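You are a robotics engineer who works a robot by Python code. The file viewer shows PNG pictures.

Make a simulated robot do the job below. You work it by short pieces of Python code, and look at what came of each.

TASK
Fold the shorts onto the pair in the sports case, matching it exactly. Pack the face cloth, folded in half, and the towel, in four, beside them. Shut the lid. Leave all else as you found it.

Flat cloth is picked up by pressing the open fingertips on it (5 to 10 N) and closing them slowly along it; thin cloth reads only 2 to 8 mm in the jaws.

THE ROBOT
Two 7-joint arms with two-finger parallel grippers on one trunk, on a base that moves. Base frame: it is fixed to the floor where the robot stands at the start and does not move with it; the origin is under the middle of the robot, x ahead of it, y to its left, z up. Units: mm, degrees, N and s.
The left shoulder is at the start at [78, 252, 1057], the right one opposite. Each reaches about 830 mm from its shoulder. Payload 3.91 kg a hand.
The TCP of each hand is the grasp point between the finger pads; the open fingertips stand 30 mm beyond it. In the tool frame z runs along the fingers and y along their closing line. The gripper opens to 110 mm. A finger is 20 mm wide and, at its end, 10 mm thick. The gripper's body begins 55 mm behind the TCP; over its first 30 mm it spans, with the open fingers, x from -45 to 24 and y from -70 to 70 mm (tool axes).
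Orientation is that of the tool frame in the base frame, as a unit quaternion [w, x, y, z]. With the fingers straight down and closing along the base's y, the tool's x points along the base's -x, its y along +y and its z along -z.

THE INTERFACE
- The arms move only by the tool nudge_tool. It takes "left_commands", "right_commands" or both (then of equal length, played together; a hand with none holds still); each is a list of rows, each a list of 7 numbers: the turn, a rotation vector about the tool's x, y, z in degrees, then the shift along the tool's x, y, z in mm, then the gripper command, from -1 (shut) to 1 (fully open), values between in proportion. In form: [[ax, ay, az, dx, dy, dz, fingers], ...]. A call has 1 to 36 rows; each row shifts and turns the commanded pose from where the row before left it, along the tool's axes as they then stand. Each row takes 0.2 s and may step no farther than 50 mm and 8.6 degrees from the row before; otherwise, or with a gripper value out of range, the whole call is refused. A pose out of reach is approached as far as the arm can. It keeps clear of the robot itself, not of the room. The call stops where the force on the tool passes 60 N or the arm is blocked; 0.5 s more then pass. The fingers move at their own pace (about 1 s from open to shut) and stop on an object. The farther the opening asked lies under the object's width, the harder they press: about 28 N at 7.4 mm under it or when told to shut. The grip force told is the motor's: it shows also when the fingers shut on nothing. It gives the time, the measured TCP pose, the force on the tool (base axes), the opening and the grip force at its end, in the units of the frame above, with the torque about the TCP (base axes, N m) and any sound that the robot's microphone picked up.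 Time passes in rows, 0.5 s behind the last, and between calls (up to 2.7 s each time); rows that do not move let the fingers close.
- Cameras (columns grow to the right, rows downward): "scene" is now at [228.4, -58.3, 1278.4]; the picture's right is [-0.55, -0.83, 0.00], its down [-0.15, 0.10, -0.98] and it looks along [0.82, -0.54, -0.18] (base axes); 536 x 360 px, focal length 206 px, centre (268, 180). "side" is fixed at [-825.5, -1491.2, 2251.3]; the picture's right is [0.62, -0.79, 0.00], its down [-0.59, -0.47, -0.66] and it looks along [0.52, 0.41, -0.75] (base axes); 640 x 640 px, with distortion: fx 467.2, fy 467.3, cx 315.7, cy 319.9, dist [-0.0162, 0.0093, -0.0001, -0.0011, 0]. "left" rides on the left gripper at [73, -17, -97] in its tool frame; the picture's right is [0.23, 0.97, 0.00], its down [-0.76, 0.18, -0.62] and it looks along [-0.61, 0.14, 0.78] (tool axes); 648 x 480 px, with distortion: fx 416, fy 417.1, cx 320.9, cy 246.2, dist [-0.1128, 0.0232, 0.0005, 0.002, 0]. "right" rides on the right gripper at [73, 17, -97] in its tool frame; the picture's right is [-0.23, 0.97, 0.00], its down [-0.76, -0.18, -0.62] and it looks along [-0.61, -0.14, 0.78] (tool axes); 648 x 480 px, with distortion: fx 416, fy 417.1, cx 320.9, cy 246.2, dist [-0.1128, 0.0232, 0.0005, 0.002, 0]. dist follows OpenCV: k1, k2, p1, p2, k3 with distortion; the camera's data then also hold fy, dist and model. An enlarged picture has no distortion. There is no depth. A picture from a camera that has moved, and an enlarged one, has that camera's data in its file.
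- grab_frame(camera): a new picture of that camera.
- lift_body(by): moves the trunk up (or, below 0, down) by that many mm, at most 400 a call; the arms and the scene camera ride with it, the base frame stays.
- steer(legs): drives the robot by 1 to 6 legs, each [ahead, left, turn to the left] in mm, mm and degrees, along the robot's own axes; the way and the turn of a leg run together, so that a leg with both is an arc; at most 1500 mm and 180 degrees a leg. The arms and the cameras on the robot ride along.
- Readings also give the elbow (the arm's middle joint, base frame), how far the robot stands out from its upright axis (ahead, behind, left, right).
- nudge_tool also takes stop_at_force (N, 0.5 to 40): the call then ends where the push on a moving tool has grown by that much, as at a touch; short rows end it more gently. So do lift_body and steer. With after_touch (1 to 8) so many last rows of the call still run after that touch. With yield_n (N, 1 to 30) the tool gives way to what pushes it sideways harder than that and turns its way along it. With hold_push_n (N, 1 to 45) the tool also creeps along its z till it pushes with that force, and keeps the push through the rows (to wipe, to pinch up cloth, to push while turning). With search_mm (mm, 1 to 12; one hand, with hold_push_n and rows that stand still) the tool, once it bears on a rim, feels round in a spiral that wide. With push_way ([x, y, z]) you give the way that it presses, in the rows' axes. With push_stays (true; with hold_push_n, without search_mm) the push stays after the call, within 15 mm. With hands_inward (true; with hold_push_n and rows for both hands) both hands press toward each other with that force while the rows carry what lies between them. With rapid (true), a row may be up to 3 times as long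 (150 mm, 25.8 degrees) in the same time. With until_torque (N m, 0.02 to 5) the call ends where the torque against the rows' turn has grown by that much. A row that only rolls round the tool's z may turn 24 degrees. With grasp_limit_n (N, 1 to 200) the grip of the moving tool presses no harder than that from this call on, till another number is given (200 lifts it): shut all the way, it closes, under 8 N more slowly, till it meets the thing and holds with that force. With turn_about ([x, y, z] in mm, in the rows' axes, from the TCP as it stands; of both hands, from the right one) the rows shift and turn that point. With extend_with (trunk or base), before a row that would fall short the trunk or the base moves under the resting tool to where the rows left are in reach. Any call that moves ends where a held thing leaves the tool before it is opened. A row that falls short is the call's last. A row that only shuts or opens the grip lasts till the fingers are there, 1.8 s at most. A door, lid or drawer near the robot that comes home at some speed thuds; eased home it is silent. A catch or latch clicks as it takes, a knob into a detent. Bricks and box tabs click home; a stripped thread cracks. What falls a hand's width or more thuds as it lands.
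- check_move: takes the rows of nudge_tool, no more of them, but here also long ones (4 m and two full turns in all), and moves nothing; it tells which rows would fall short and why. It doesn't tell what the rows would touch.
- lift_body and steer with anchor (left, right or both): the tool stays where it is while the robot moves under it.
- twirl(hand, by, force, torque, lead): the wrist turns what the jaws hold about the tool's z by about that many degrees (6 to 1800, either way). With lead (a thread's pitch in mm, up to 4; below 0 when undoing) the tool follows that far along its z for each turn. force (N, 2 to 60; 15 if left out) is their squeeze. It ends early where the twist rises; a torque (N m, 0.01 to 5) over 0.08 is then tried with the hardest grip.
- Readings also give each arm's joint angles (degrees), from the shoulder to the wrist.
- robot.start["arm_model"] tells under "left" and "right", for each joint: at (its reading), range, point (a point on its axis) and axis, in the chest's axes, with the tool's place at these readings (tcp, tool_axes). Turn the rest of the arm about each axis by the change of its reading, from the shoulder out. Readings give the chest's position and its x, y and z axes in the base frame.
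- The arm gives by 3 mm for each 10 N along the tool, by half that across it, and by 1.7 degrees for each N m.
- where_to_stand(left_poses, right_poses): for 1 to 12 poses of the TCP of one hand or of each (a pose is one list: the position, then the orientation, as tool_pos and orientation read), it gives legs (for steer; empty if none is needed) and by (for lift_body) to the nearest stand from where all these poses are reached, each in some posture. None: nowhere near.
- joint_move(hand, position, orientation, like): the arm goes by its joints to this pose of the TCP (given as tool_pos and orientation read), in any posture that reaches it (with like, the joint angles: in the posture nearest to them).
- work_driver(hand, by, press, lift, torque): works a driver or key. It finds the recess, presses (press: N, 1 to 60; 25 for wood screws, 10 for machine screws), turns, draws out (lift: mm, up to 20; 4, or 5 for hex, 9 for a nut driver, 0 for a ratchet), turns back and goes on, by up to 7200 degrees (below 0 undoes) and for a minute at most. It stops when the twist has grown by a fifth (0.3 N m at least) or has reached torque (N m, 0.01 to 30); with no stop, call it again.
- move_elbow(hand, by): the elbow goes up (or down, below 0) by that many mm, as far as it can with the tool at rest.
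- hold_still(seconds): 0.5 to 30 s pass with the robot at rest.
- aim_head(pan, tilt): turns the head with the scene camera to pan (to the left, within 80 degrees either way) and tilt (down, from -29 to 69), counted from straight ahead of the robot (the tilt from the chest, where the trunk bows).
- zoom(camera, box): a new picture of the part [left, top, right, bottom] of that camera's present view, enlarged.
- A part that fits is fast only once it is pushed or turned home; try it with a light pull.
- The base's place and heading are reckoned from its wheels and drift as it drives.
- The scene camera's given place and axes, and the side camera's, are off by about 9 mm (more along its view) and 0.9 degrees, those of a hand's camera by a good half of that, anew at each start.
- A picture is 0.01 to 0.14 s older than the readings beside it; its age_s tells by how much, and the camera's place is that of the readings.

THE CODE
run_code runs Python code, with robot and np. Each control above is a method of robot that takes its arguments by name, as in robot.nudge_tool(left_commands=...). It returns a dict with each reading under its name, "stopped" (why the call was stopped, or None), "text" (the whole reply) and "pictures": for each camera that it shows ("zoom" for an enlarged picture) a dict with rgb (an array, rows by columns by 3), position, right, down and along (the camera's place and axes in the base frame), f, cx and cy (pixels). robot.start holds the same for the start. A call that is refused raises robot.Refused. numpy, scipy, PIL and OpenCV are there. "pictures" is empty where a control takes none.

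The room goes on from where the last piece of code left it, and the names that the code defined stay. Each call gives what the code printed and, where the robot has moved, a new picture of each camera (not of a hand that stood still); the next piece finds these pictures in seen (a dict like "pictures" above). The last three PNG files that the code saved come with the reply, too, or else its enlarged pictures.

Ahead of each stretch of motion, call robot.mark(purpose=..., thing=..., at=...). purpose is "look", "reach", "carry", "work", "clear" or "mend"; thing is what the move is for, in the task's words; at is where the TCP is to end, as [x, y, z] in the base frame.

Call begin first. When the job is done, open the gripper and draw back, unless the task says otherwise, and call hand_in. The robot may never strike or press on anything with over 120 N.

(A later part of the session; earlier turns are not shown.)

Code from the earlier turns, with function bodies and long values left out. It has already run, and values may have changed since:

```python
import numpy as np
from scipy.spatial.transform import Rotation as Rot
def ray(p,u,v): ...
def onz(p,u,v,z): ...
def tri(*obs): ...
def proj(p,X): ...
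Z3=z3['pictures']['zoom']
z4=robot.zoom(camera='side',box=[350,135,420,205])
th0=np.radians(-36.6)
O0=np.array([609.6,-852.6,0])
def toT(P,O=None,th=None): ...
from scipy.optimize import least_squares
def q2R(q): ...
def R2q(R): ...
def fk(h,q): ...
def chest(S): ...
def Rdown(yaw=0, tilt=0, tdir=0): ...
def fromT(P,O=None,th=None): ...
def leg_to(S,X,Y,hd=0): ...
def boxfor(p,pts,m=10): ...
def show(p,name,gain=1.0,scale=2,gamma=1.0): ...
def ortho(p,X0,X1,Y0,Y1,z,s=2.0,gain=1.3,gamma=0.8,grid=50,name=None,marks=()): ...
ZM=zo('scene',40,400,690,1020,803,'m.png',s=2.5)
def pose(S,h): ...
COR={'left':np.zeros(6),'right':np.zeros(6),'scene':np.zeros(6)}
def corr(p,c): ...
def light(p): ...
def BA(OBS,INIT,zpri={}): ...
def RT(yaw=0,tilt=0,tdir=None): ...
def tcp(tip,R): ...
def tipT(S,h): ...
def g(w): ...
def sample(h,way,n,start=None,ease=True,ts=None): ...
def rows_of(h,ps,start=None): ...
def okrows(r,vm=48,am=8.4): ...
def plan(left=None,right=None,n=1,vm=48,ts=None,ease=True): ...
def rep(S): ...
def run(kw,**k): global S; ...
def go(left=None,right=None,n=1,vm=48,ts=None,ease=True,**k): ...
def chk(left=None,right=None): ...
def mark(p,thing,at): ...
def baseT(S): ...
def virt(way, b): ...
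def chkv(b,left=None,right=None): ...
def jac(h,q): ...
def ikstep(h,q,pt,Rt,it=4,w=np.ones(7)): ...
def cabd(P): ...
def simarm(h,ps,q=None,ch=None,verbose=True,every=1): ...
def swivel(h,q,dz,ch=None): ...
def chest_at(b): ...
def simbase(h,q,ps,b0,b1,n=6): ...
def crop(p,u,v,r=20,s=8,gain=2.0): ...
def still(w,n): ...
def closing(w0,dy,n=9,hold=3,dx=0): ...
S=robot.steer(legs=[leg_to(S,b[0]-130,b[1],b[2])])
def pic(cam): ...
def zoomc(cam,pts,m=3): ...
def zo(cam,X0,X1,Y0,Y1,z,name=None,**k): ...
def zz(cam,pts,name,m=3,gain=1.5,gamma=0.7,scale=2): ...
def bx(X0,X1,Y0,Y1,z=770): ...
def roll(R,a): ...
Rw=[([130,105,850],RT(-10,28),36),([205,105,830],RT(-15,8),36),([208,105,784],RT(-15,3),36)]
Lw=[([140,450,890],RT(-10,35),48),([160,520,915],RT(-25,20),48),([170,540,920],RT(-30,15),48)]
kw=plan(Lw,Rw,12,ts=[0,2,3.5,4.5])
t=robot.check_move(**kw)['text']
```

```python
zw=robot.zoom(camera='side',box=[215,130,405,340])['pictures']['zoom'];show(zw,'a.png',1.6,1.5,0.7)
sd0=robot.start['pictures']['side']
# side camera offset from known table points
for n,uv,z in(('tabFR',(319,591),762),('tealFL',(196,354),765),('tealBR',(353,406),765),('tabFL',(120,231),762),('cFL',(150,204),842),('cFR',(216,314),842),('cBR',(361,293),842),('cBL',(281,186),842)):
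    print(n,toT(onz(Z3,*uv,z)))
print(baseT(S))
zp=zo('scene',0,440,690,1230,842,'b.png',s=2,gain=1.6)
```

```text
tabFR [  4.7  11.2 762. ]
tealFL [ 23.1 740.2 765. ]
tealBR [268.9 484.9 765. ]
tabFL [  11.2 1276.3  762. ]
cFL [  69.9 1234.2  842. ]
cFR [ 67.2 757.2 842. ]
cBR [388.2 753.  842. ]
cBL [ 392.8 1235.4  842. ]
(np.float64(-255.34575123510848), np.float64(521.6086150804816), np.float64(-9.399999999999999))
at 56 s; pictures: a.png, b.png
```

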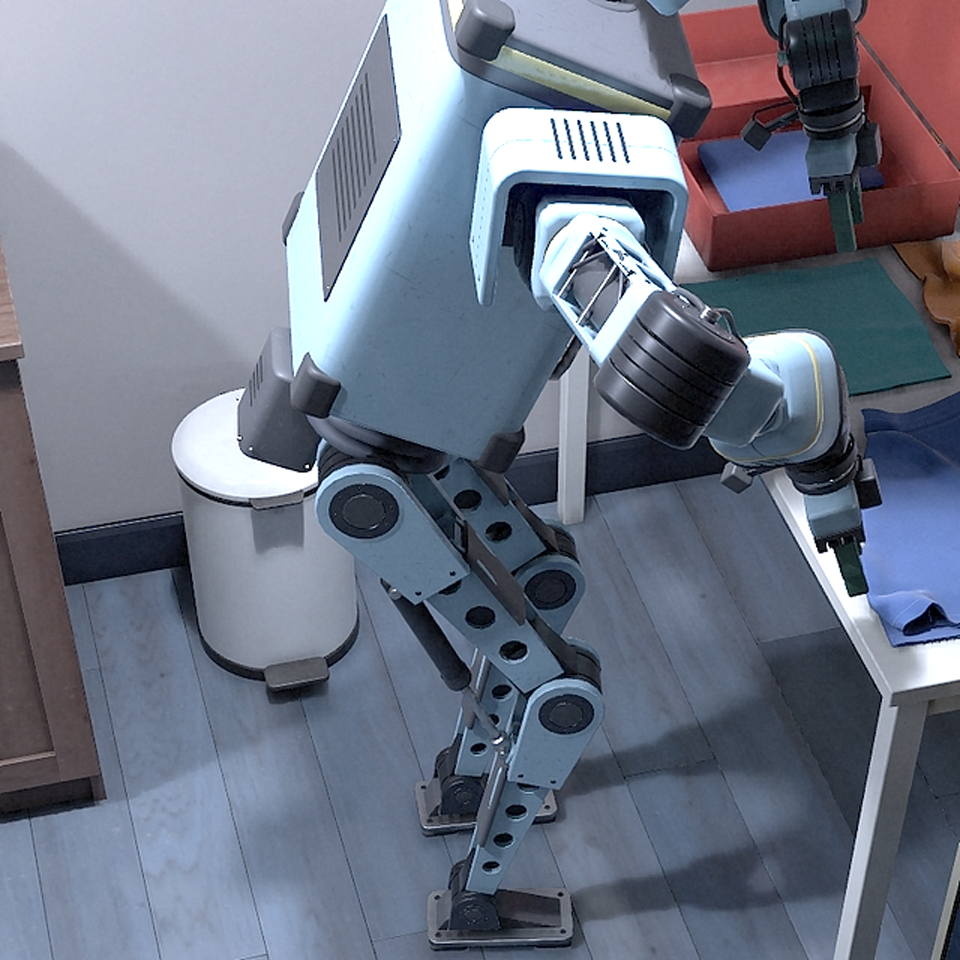

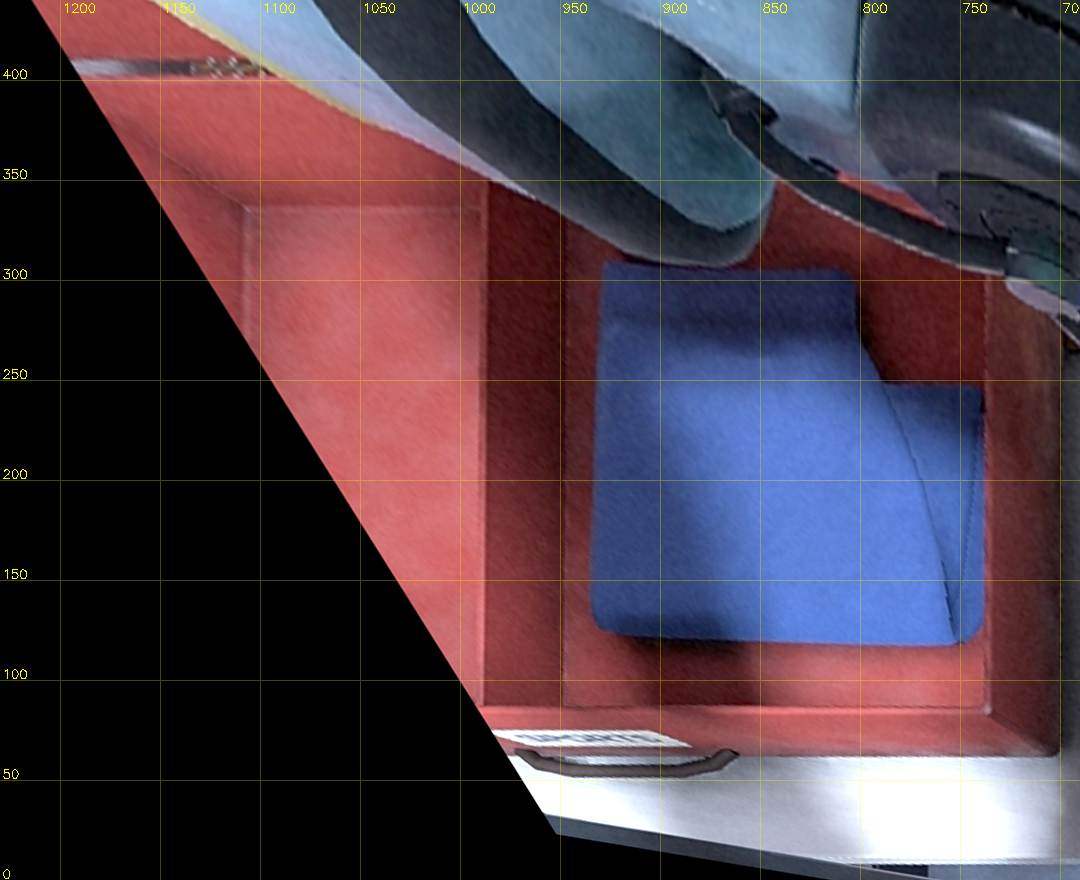

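```python
sc=pic('scene')
zc2=zoomc('scene',bx(0,300,440,740,765));
kn=[((319,591),[19,6,762]),((353,406),[284,460,765]),((196,354),toT(onz(sc,160.5,329,765))),((234,424),toT(onz(sc,271.5,309,765)))]
# case front right top corner: triangulate later; use both hands' finger tips as well
zs_=robot.zoom(camera='side',box=[360,120,440,280])['pictures']['zoom']
def rs(c): 
    r=[]
    for uv,Pt in kn: r+=list(proj(corr(Z3,c),fromT(Pt))[0]-uv)
    return np.r_[np.array(r)/2,c[:3]/9,c[3:]/0.9]
sol=least_squares(rs,np.zeros(6));print(sol.x.round(2),sol.fun.round(1));COR['side']=sol.x
Z3c=corr(Z3,sol.x);zwc=corr(zw,sol.x)
for n,uv,z in(('tabFL',(120,231),762),('cFL',(150,204),842),('cFR',(216,314),842),('cBR',(361,293),842),('cBL',(281,186),842),('cFRbot',(213,346),762)):
    print(n,toT(onz(Z3c,*uv,z)))
for n,uv in dict(wall1=(585,494),wall2=(65,585),leg=(570,522),binL=(200,635),binR=(358,620),binF=(280,680),pedal=(328,678),foot=(572,945),heel=(430,948),dresser=(105,797)).items(): print(n,toT(onz(zwc,uv[0]/1.5,uv[1]/1.5,0)))
ZMc=corr(ZM,COR['scene'])
Z4=corr(z4['pictures']['zoom'],sol.x)
for n,XY,uv in[('mWL',(357.2,965.2),(376,205)),('mWR',(351.2,830),(444,320)),('mFL',(158,970),(72,250))]:
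    x,e=tri((ZMc,*proj(ZM,fromT([*XY,803]))[0]),(Z4,*uv));print(n,toT(x),e)
x,e=tri((zp,*proj(zp,fromT([85,736,842]))[0]),(Z4,105,383));print('cFRtop',toT(x),e)
x,e=tri((zp,*proj(zp,fromT([309,927,842]))[0]),(Z4,376,205));print('mWL',toT(x),e)
```

```text
[-0.2 -6.2  4.4 -0.3  0.5  0.2] [-0.7 -1.8  0.7  0.6 -0.2  0.4  0.3  0.7 -0.  -0.7  0.5 -0.4  0.5  0.2]
tabFL [  29.6 1242.9  762. ]
cFL [  87.1 1200.8  842. ]
cFR [ 82.6 733.1 842. ]
cBR [401.9 727.8 842. ]
cBL [ 407.5 1201.1  842. ]
cFRbot [ 84.7 739.2 762. ]
wall1 [ 113.6 1261.7    0. ]
wall2 [-743.5 1265.2    0. ]
leg [  69.2 1200.3    0. ]
binL [-559.  1094.9    0. ]
binR [-316.4 1063.4    0. ]
binF [-460.4  964.6    0. ]
pedal [-389.5  949.6    0. ]
foot [-183.6  354.7    0. ]
heel [-370.4  401.1    0. ]
dresser [-751.9  795.2    0. ]
mWL [367.7 991.2 773. ] [1.9, 1.9]
mWR [358.2 847.4 775. ] [0.3, 0.3]
mFL [158.9 998.9 769.6] [1.3, 1.3]
cFRtop [ 84.7 735.7 842.5] [0.2, 0.2]
mWL [370. 996. 769.] [2.5, 2.5]
at 56 s; pictures: 179_zoom.png, 180_zoom.png
```

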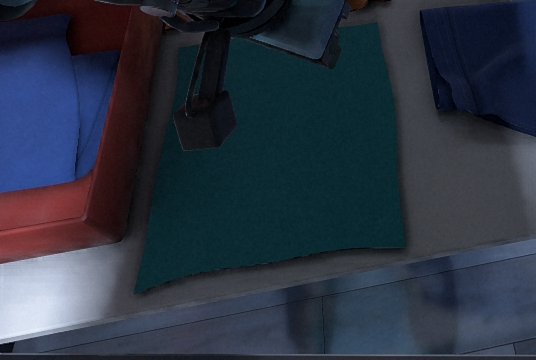

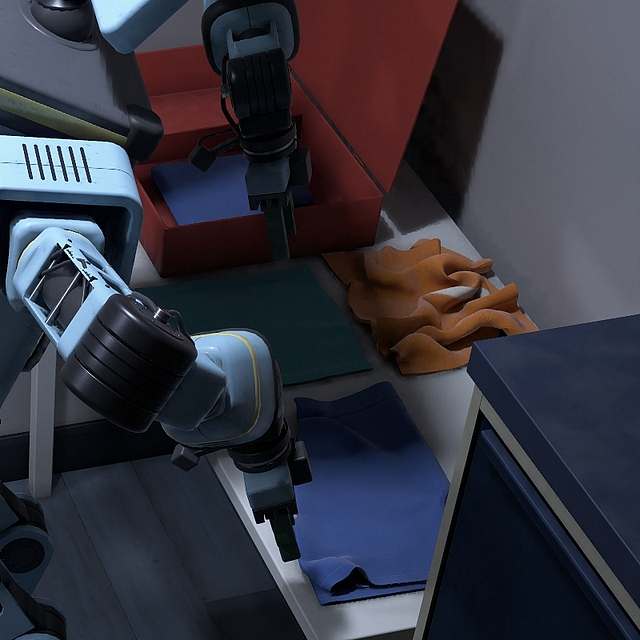

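```python
def RL(yaw,lean): # lean>0: fingers lean towards the tool's -y
    return RT(yaw,lean,tdir=yaw-90)
def walld(P): return 1275-P[1]
mark('reach','shorts',[197,391,768])
Lw=[([190,430,865],RL(-5,5),50),([197,392,805],RL(0,6),50)]
Lc=[([197,391,768],RL(0,6),50),([197,370,768],RL(0,16),10),([197,330,1000],RL(10,5),10),([200,450,1210],RL(45,0),10),([300,900,1210],RL(90,0),10),([300,900,1110],RL(90,0),10),([160,900,975],RL(90,0),10),([330,900,800],RL(90,-10),10)]
chk(Lw+Lc)
go(left=Lw,n=8)
zp=zo('left',130,300,330,450,772,'a.png',s=5,gain=2.5,grid=10)
```

```text
every row is in reach
t 58.1 stopped None
left tip [196.8 392.8 805.2] z [0.0, -0.1, -0.99] x [-1.0, 0.0, -0.0] w 51.1 gf 0.1 F [-0.2  0.2  0.3] elb [ 172.6  709.5 1113.2] q [108.5, 6.0, -105.4, 85.9, -95.7, 67.9, -88.7]
right tip [  5.4  80.3 850.3] z [0.33, -0.08, -0.94] x [-0.91, 0.24, -0.34] w 46.1 gf 0.0 F [-0.  -0.1  0.2] elb [-258.6  -60.7 1239. ] q [18.1, 107.3, -28.3, 143.5, -132.4, 48.1, -104.0]
["left joints allow a turn about the tool's z of: [80.0, -260.0]", 'stops so far: 1']
at 58 s; pictures: scene, left, side, a.png
```

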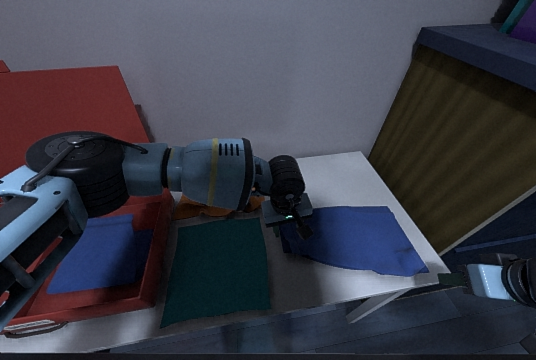

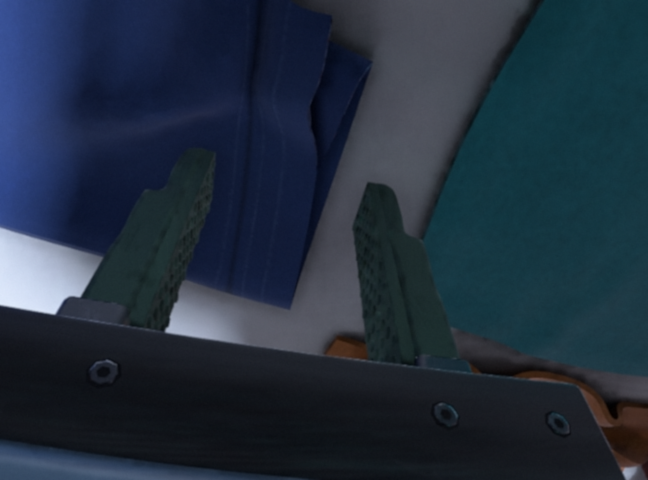

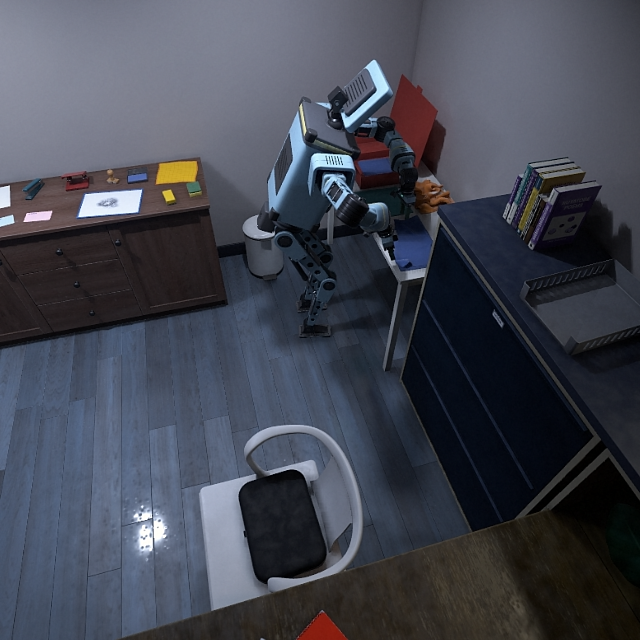

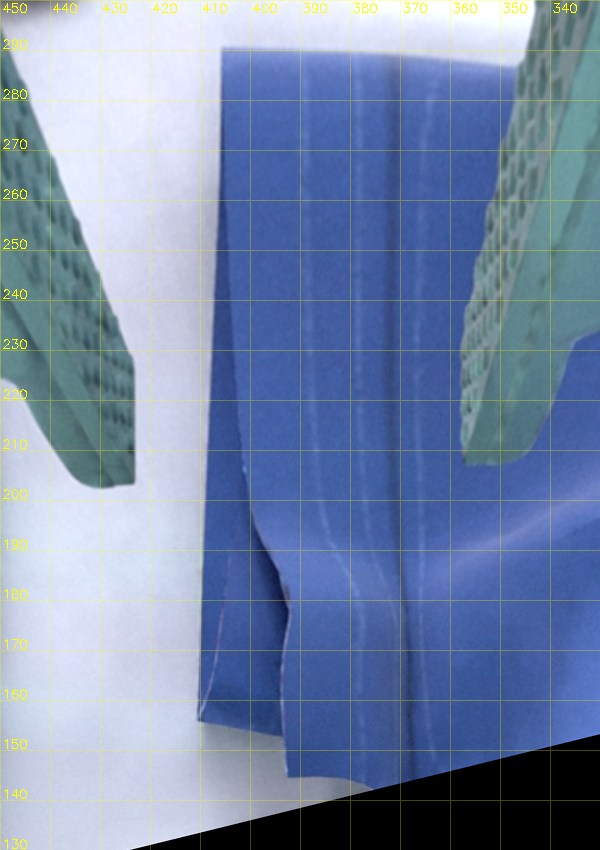

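```python
go(left=[([205,388,780],RL(0,5),51)],n=3)
run(dict(left_commands=still(51,8)),hold_push_n=7)
show(pic('left'),'a.png',2.5,1.5,0.7)
```

```text
t 59.2 stopped None
left tip [205.9 388.4 779.5] z [-0.0, -0.08, -1.0] x [-1.0, -0.01, 0.0] w 51.1 gf 0.1 F [-0.4  0.1  0. ] elb [ 167.   696.8 1097. ] q [105.8, 3.6, -106.3, 79.8, -95.8, 67.2, -91.4]
right tip [  5.5  80.4 850.2] z [0.33, -0.08, -0.94] x [-0.91, 0.24, -0.34] w 46.1 gf 0.1 F [-0.  -0.1  0.3] elb [-258.6  -60.7 1239. ] q [18.1, 107.3, -28.3, 143.5, -132.4, 48.1, -104.0]
["left joints allow a turn about the tool's z of: [80.0, -290.0]", 'stops so far: 1']
t 60.9 stopped None
left tip [205.5 386.6 763.3] z [-0.0, -0.09, -1.0] x [-1.0, -0.01, 0.0] w 50.9 gf 0.0 F [-0.6  1.   7.6] elb [ 164.4  693.4 1086.9] q [104.1, 2.9, -107.0, 78.0, -96.9, 65.8, -92.2]
right tip [  5.   80.5 850.4] z [0.33, -0.09, -0.94] x [-0.91, 0.24, -0.34] w 46.1 gf 0.0 F [-0.  -0.3  0.3] elb [-258.6  -60.7 1239. ] q [18.1, 107.3, -28.3, 143.5, -132.4, 48.1, -104.0]
["left joints allow a turn about the tool's z of: [80.0, -270.0]", 'stops so far: 1']
at 61 s; pictures: scene, left, side, a.png
```

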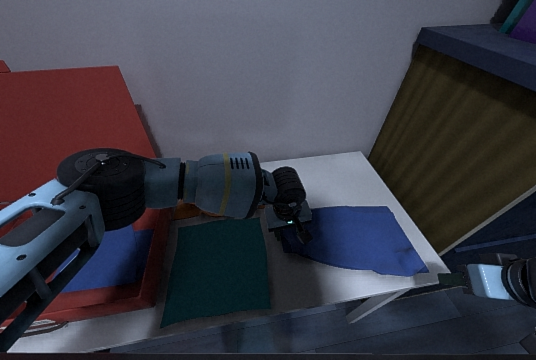

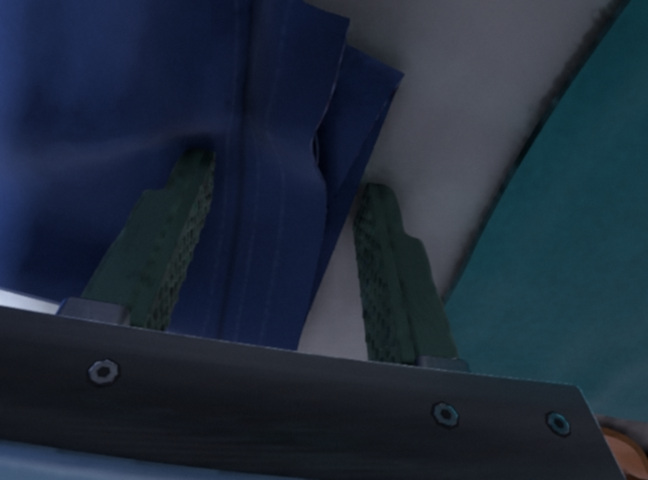

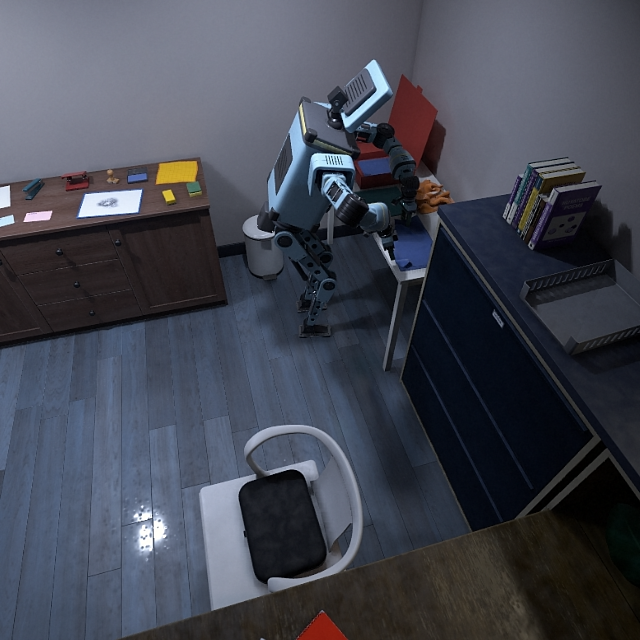

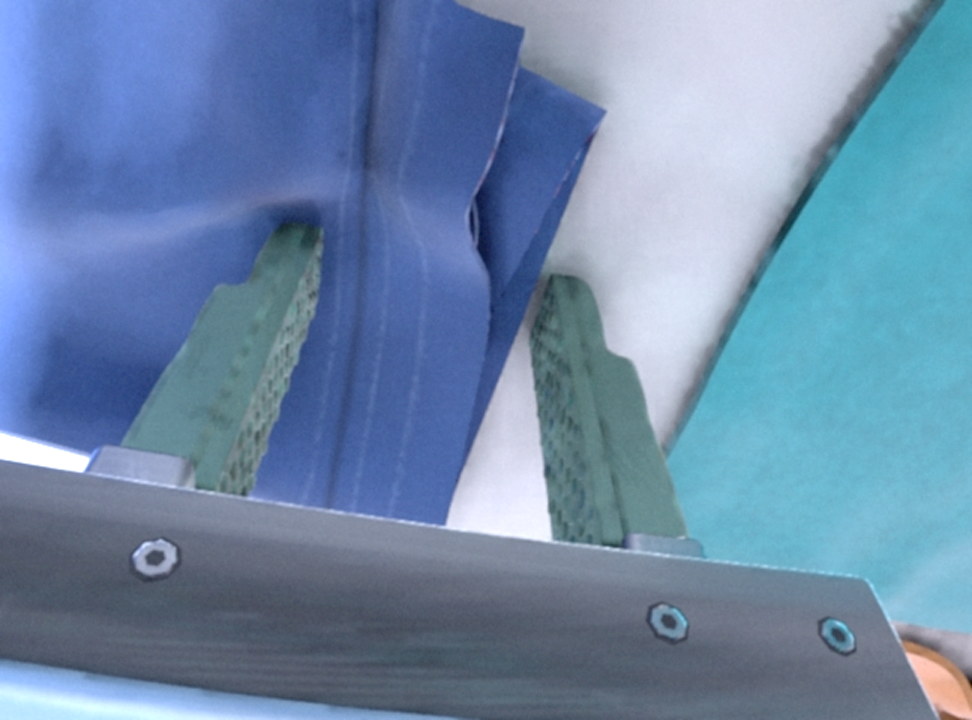

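```python
print(toT(np.array(S['left_ft_torque'])*1000+O0))
def edge_close(h,side,w0,w1,dl,n=10,hold=4,wend=0):
    # side=+1: the pinned (inner) finger is at tool -y and the +y finger sweeps; dl: extra lean in degrees
    t,R=pose(S,h);pin=t+R@np.array([0,-side*w0/2,30]);ps=[]
    for i in range(1,n+1):
        s=i/n;w=w0+(w1-w0)*s
        Ri=R@Rot.from_euler('x',side*dl*s**2,degrees=True).as_matrix()
        ps.append((pin-Ri@np.array([0,-side*w/2,30]),Ri,w))
    ps+=[(ps[-1][0],ps[-1][1],wend)]*hold
    return rows_of(h,ps),ps
rows,ps=edge_close('left',1,51,10,9)
print(np.round(Rot.from_euler('z',-th0).as_matrix()@ps[-1][1],2).tolist(),toT(ps[-1][0]+30*ps[-1][1][:,2]))
mark('work','shorts',[205,366,764])
run(dict(left_commands=rows),hold_push_n=7,grasp_limit_n=14)
show(pic('left'),'a.png',2.5,1.5,0.7)
zz('side',bx(130,300,320,430,780),'b.png',scale=1.3,gain=2.5)
```

```text
[101.8 -36.5  30. ]
[[-1.0, -0.01, 0.0], [-0.01, 0.97, -0.24], [0.0, -0.24, -0.97]] [205.6 366.  764.3]
t 63.9 stopped None
left tip [204.6 366.1 765.6] z [-0.0, -0.25, -0.97] x [-1.0, -0.01, 0.0] w 9.6 gf 13.2 F [-1.   1.5  7.8] elb [ 165.5  710.2 1077. ] q [102.2, 5.9, -104.9, 80.8, -99.5, 58.1, -92.1]
right tip [  5.1  80.3 850.4] z [0.33, -0.09, -0.94] x [-0.91, 0.24, -0.34] w 46.1 gf 0.1 F [-0.3 -0.2  0.1] elb [-258.6  -60.7 1239. ] q [18.1, 107.3, -28.3, 143.5, -132.4, 48.1, -104.0]
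["left joints allow a turn about the tool's z of: [80.0, -300.0]", 'stops so far: 1']
at 64 s; pictures: scene, left, side, a.png, b.png
```

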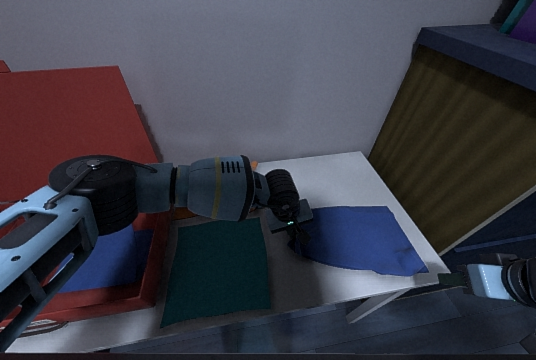

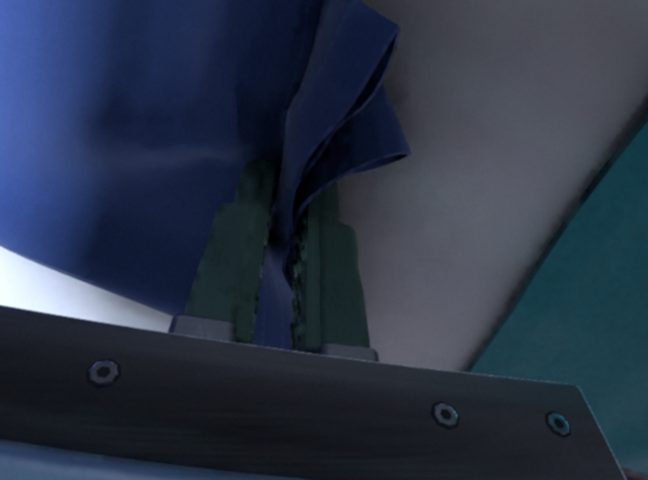

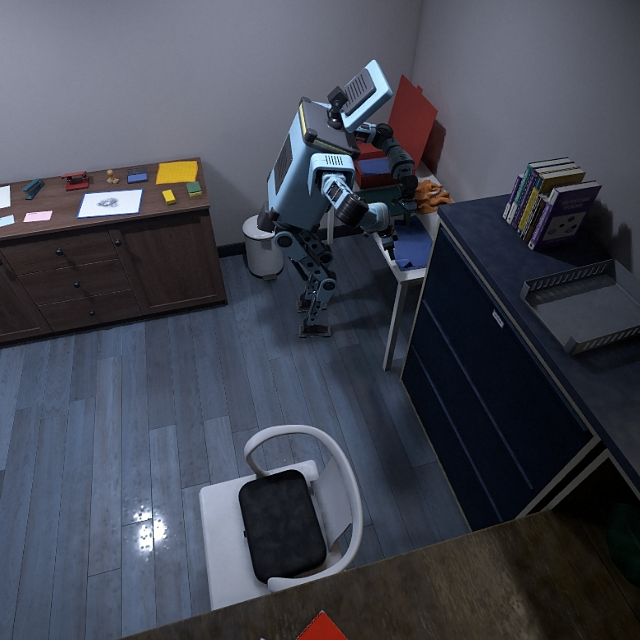

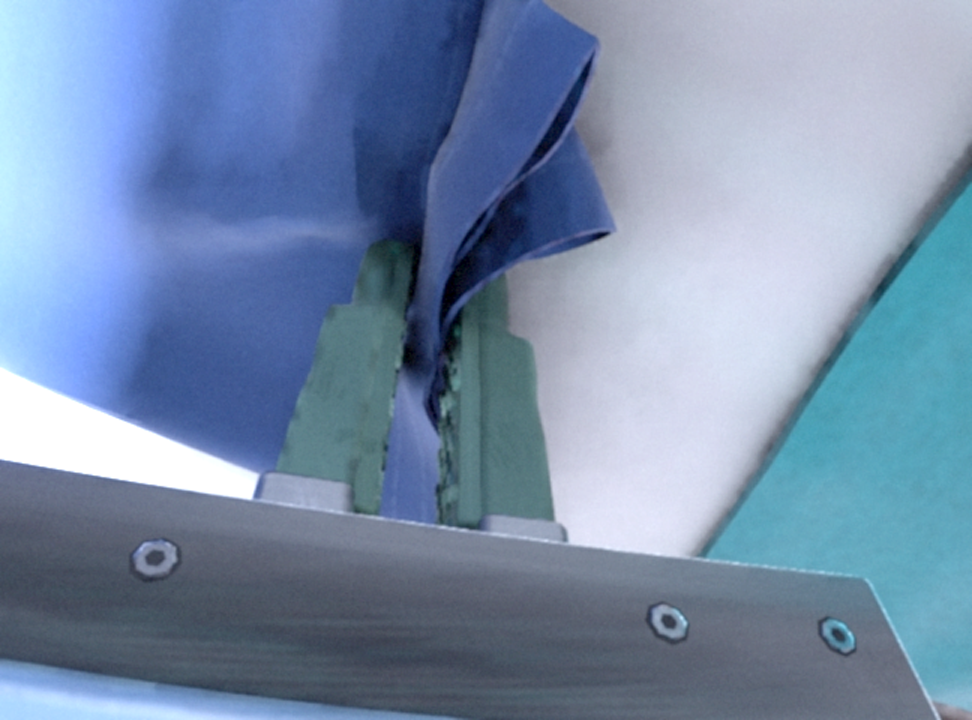

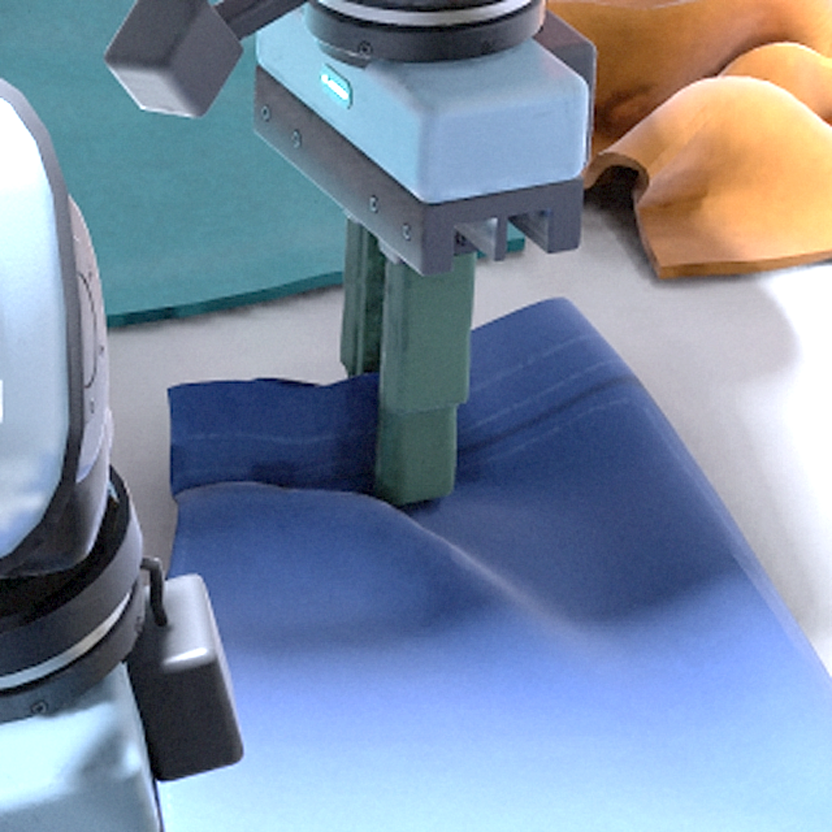

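```python
mark('carry','shorts',[295,913,1100])
Lw=[([205,345,860],RL(0,10),0),([210,330,1020],RL(5,3),0),([230,430,1170],RL(30,0),0)]
kw=plan(Lw,None,20);t=robot.check_move(**kw)['text'];print(t)
run(kw)
zz('side',bx(100,320,300,560,800)+[[230,430,1200]],'b.png',scale=1.3,gain=2)
```

```text
every row is in reach
t 68.4 stopped None
left tip [ 231.2  427.8 1166.8] z [0.0, 0.01, -1.0] x [-0.87, -0.5, -0.01] w 6.2 gf 20.7 F [-0.2 -0.1 -0.8] elb [ 139.  709. 1306.] q [141.4, 5.1, -87.7, 69.7, -66.7, 103.5, -72.5]
right tip [  5.2  80.2 849.9] z [0.33, -0.08, -0.94] x [-0.91, 0.24, -0.34] w 46.1 gf 0.1 F [-0.1 -0.1  0. ] elb [-258.6  -60.7 1239. ] q [18.3, 107.6, -28.3, 143.6, -132.3, 47.9, -103.9]
["left joints allow a turn about the tool's z of: [100.0, -260.0]", 'stops so far: 1']
at 68 s; pictures: scene, left, side, b.png
```

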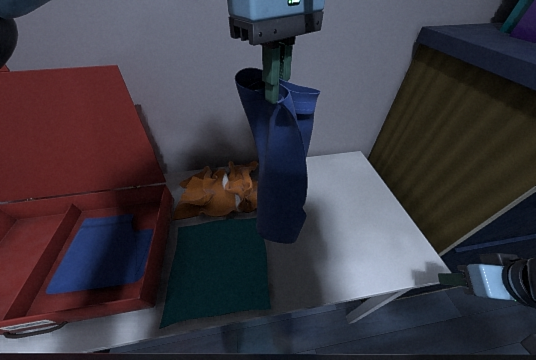

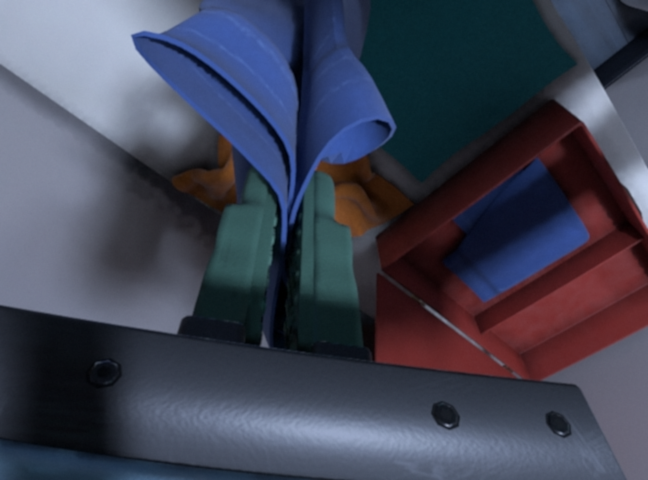

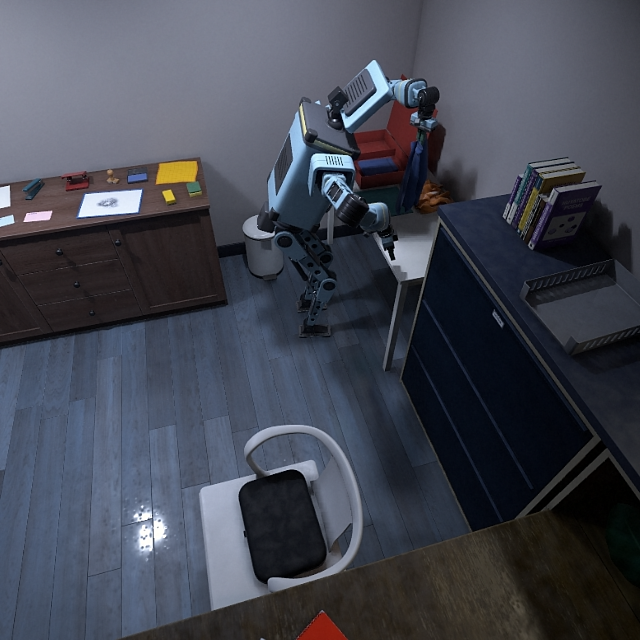

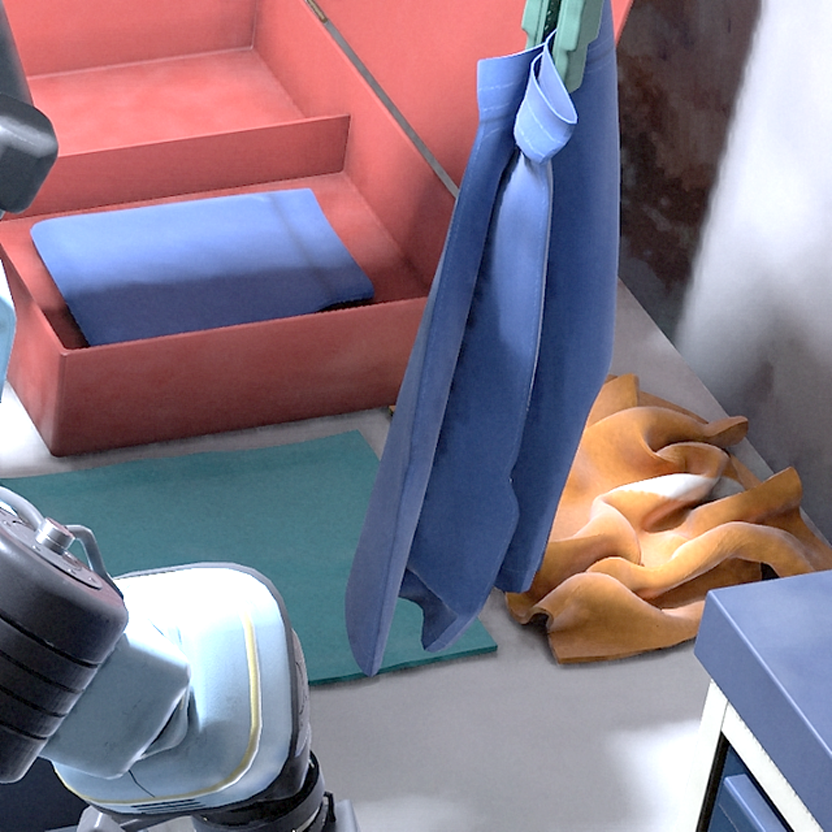

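```python
zz('scene',bx(100,320,330,500,840)+[[230,430,1220]],'a.png',scale=2,gain=2.2)
show(pic('left'),'c.png',1.8,1.5,0.7)
```

```text
at 72 s; pictures: a.png, c.png
```

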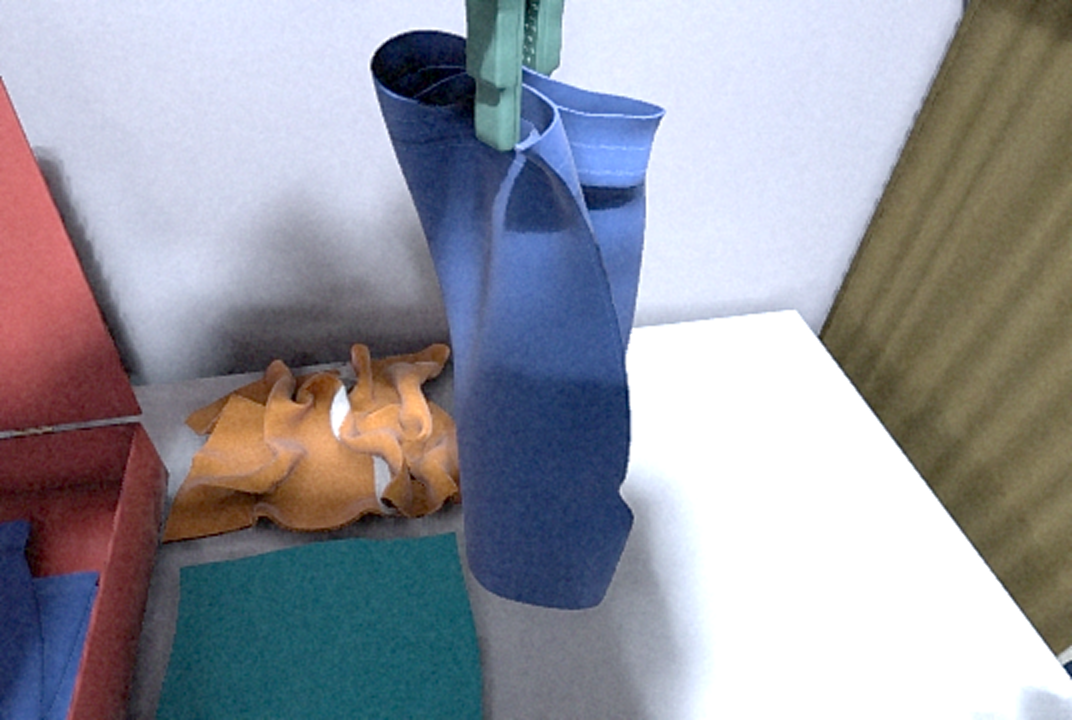

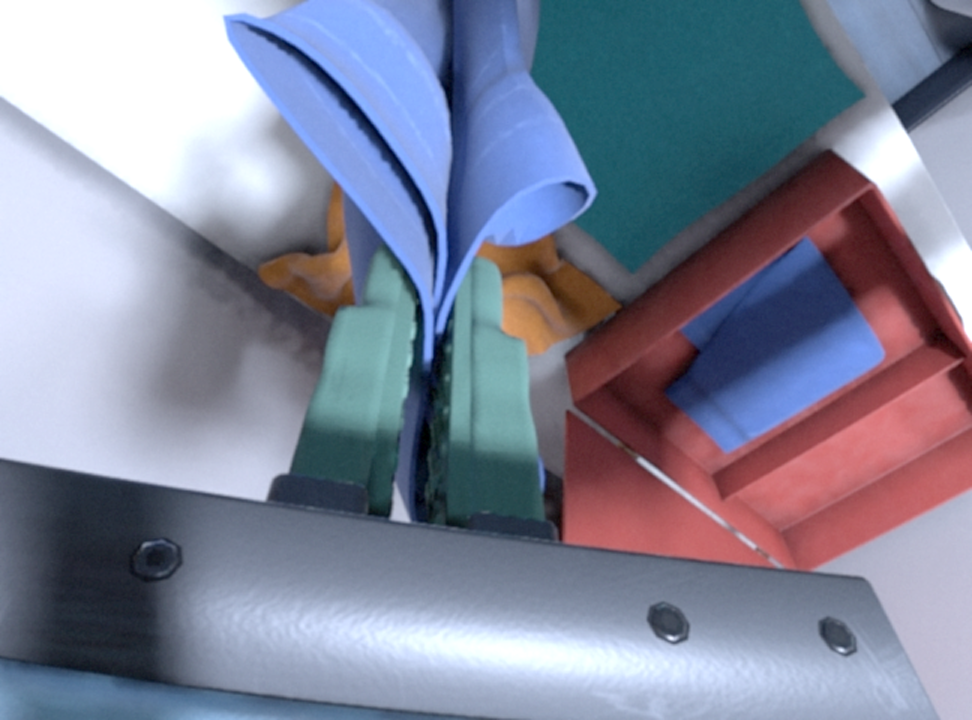

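```python
Lw=[([260,650,1195],RL(60,0),0),([300,900,1185],RL(90,0),0)]
ps=sample('left',Lw,20);q,m=simarm('left',ps,every=6)
kw=plan(Lw,None,22);t=robot.check_move(**kw)['text'];print(t)
if 'every row' in t:
    run(kw)
    robot.mark(purpose='look',thing='sports case')
    S=robot.aim_head(pan=35,tilt=42)
    zz('side',bx(80,420,730,1050,780)+[[300,900,1220]],'b.png',scale=1.4,gain=2)
    zz('scene',bx(80,420,730,1050,780)+[[300,900,1220]],'a.png',scale=2,gain=1.8)
```

```text
0 elb [ 140.7  723.2 1307.8] cab 517 err 0 [142.   8. -88.  72. -66. 104. -71.]
6 elb [ 129.7  841.8 1310.9] cab 651 err 0 [145.  28. -89.  85. -64. 107. -59.]
12 elb [  82.9  955.2 1285.8] cab 818 err 0 [148.  49. -93.  88. -68. 113. -55.]
18 elb [  45.7 1001.1 1270.5] cab 828 err 0 [ 153.   60. -101.   79.  -75.  115.  -61.]
19 elb [  43.  1003.9 1269.3] cab 828 err 0 [ 153.   60. -102.   77.  -76.  115.  -62.]
every row is in reach
t 76.3 stopped None
left tip [ 300.1  900.3 1183. ] z [-0.0, -0.01, -1.0] x [-0.0, -1.0, 0.01] w 6.2 gf 21.1 F [-0.2  0.4 -1.4] elb [  43.3 1004.4 1268.1] q [152.1, 60.5, -101.1, 77.6, -76.1, 114.8, -61.9]
right tip [  5.3  80.3 849.6] z [0.33, -0.08, -0.94] x [-0.91, 0.24, -0.34] w 46.1 gf 0.1 F [-0.2 -0.   0.1] elb [-258.6  -60.7 1239. ] q [18.0, 107.2, -28.3, 143.4, -132.5, 48.1, -104.0]
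["left joints allow a turn about the tool's z of: [110.0, -230.0]", 'stops so far: 1']
at 78 s; pictures: scene, left, side, b.png, a.png
```

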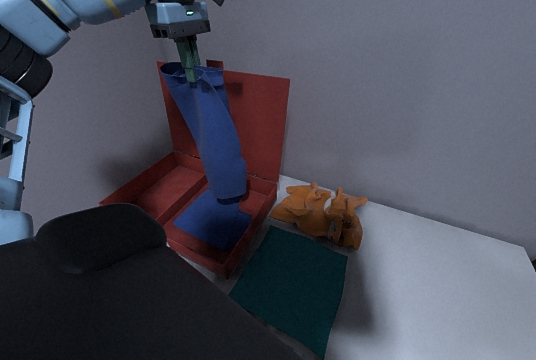

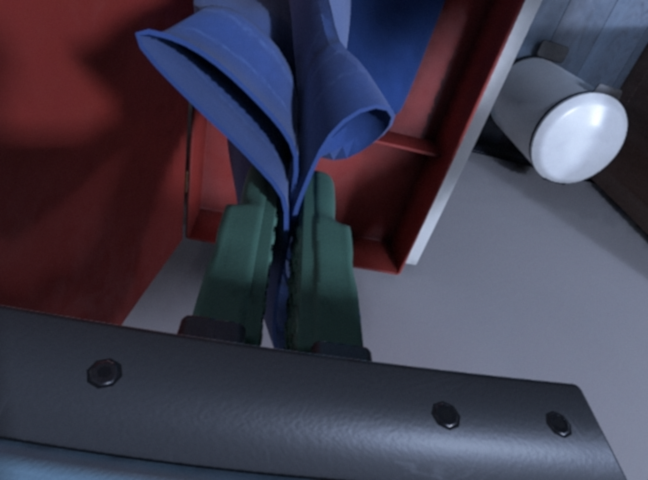

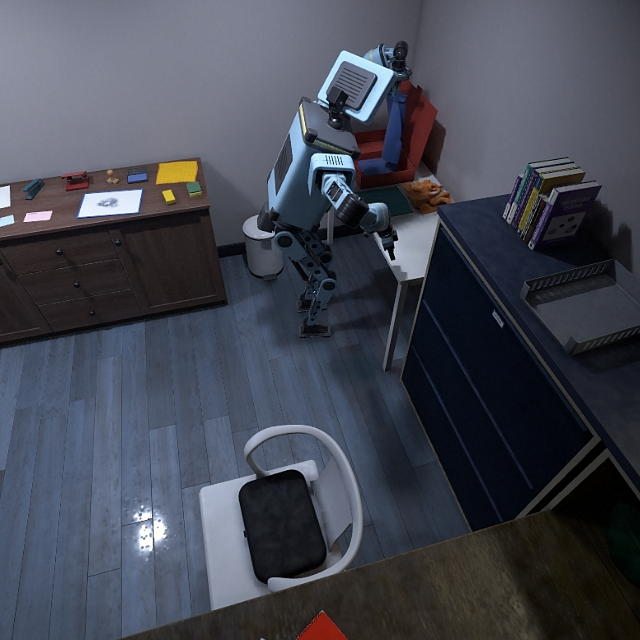

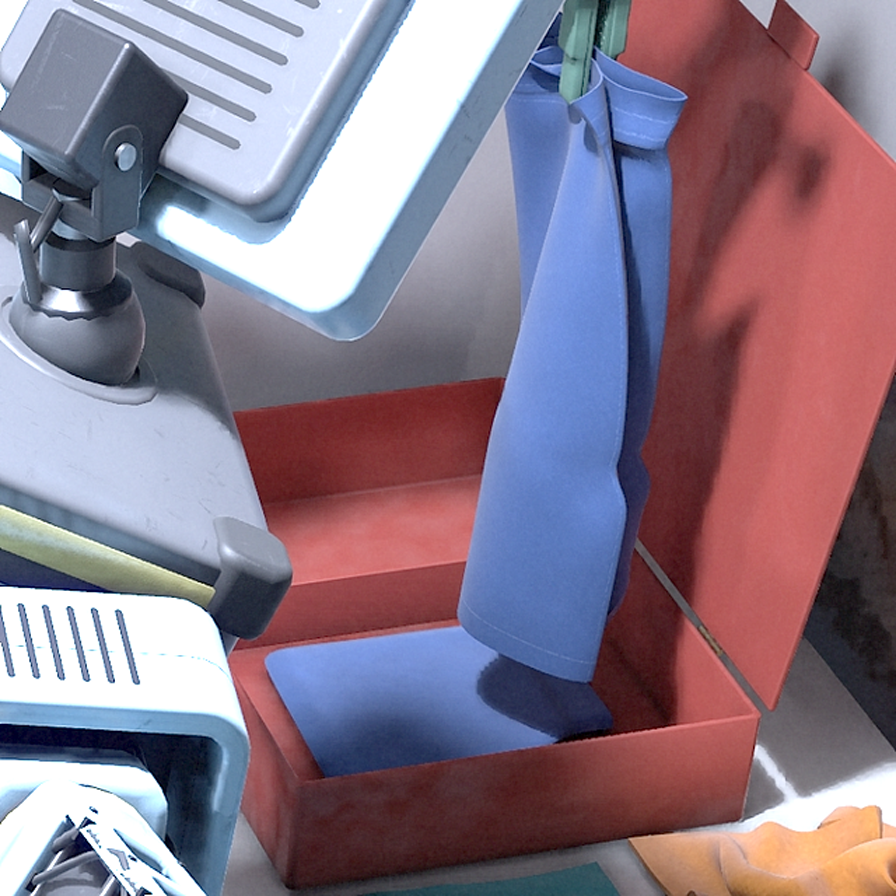

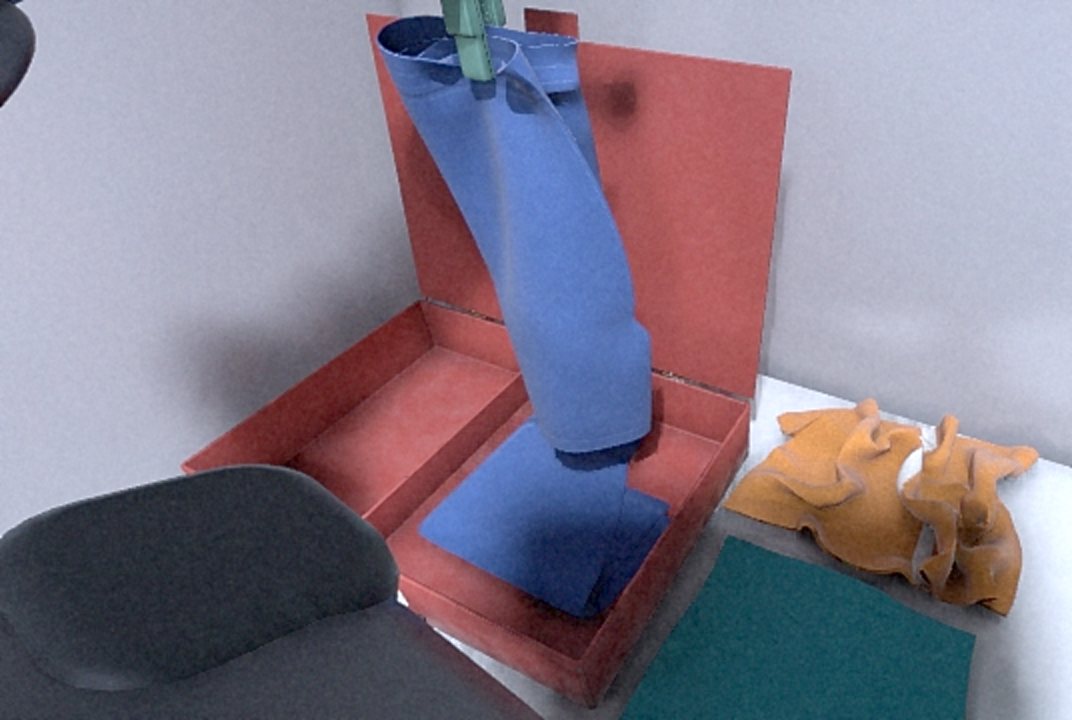

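```python
zb=zz('side',bx(80,420,730,1050,780)+[[300,900,1220]],'b.png',scale=1.4,gain=2)
za=zz('scene',bx(80,420,730,1050,780)+[[300,900,1220]],'a.png',scale=2,gain=1.8)
for n,a,b in [('outer hem',(648,436),(589,682)),('notch',(635,317),(618,466)),('left sil',(555,450),(459,620)),('waist top outer',(578,38),(687,98)),('tip',(482,80),(570,100)),('mFL',(421,529),(266,660)),('caseFR',(582,660),(302,781))]:
    x,e=tri((za,a[0]/2,a[1]/2),(zb,b[0]/1.4,b[1]/1.4));print(n,toT(x),e)
```

```text
outer hem [320.5 815.4 833. ] [1.6, 1.6]
notch [315.3 810.1 989. ] [1.7, 1.7]
left sil [248.3 875.4 855.4] [1.5, 1.5]
waist top outer [ 343.6  849.6 1198.7] [0.8, 0.8]
tip [ 288.7  894.9 1182.6] [1.2, 1.2]
mFL [158.7 994.9 771.1] [0.4, 0.4]
caseFR [ 90.  738.5 842. ] [1.3, 1.3]
at 81 s; pictures: b.png, a.png
```

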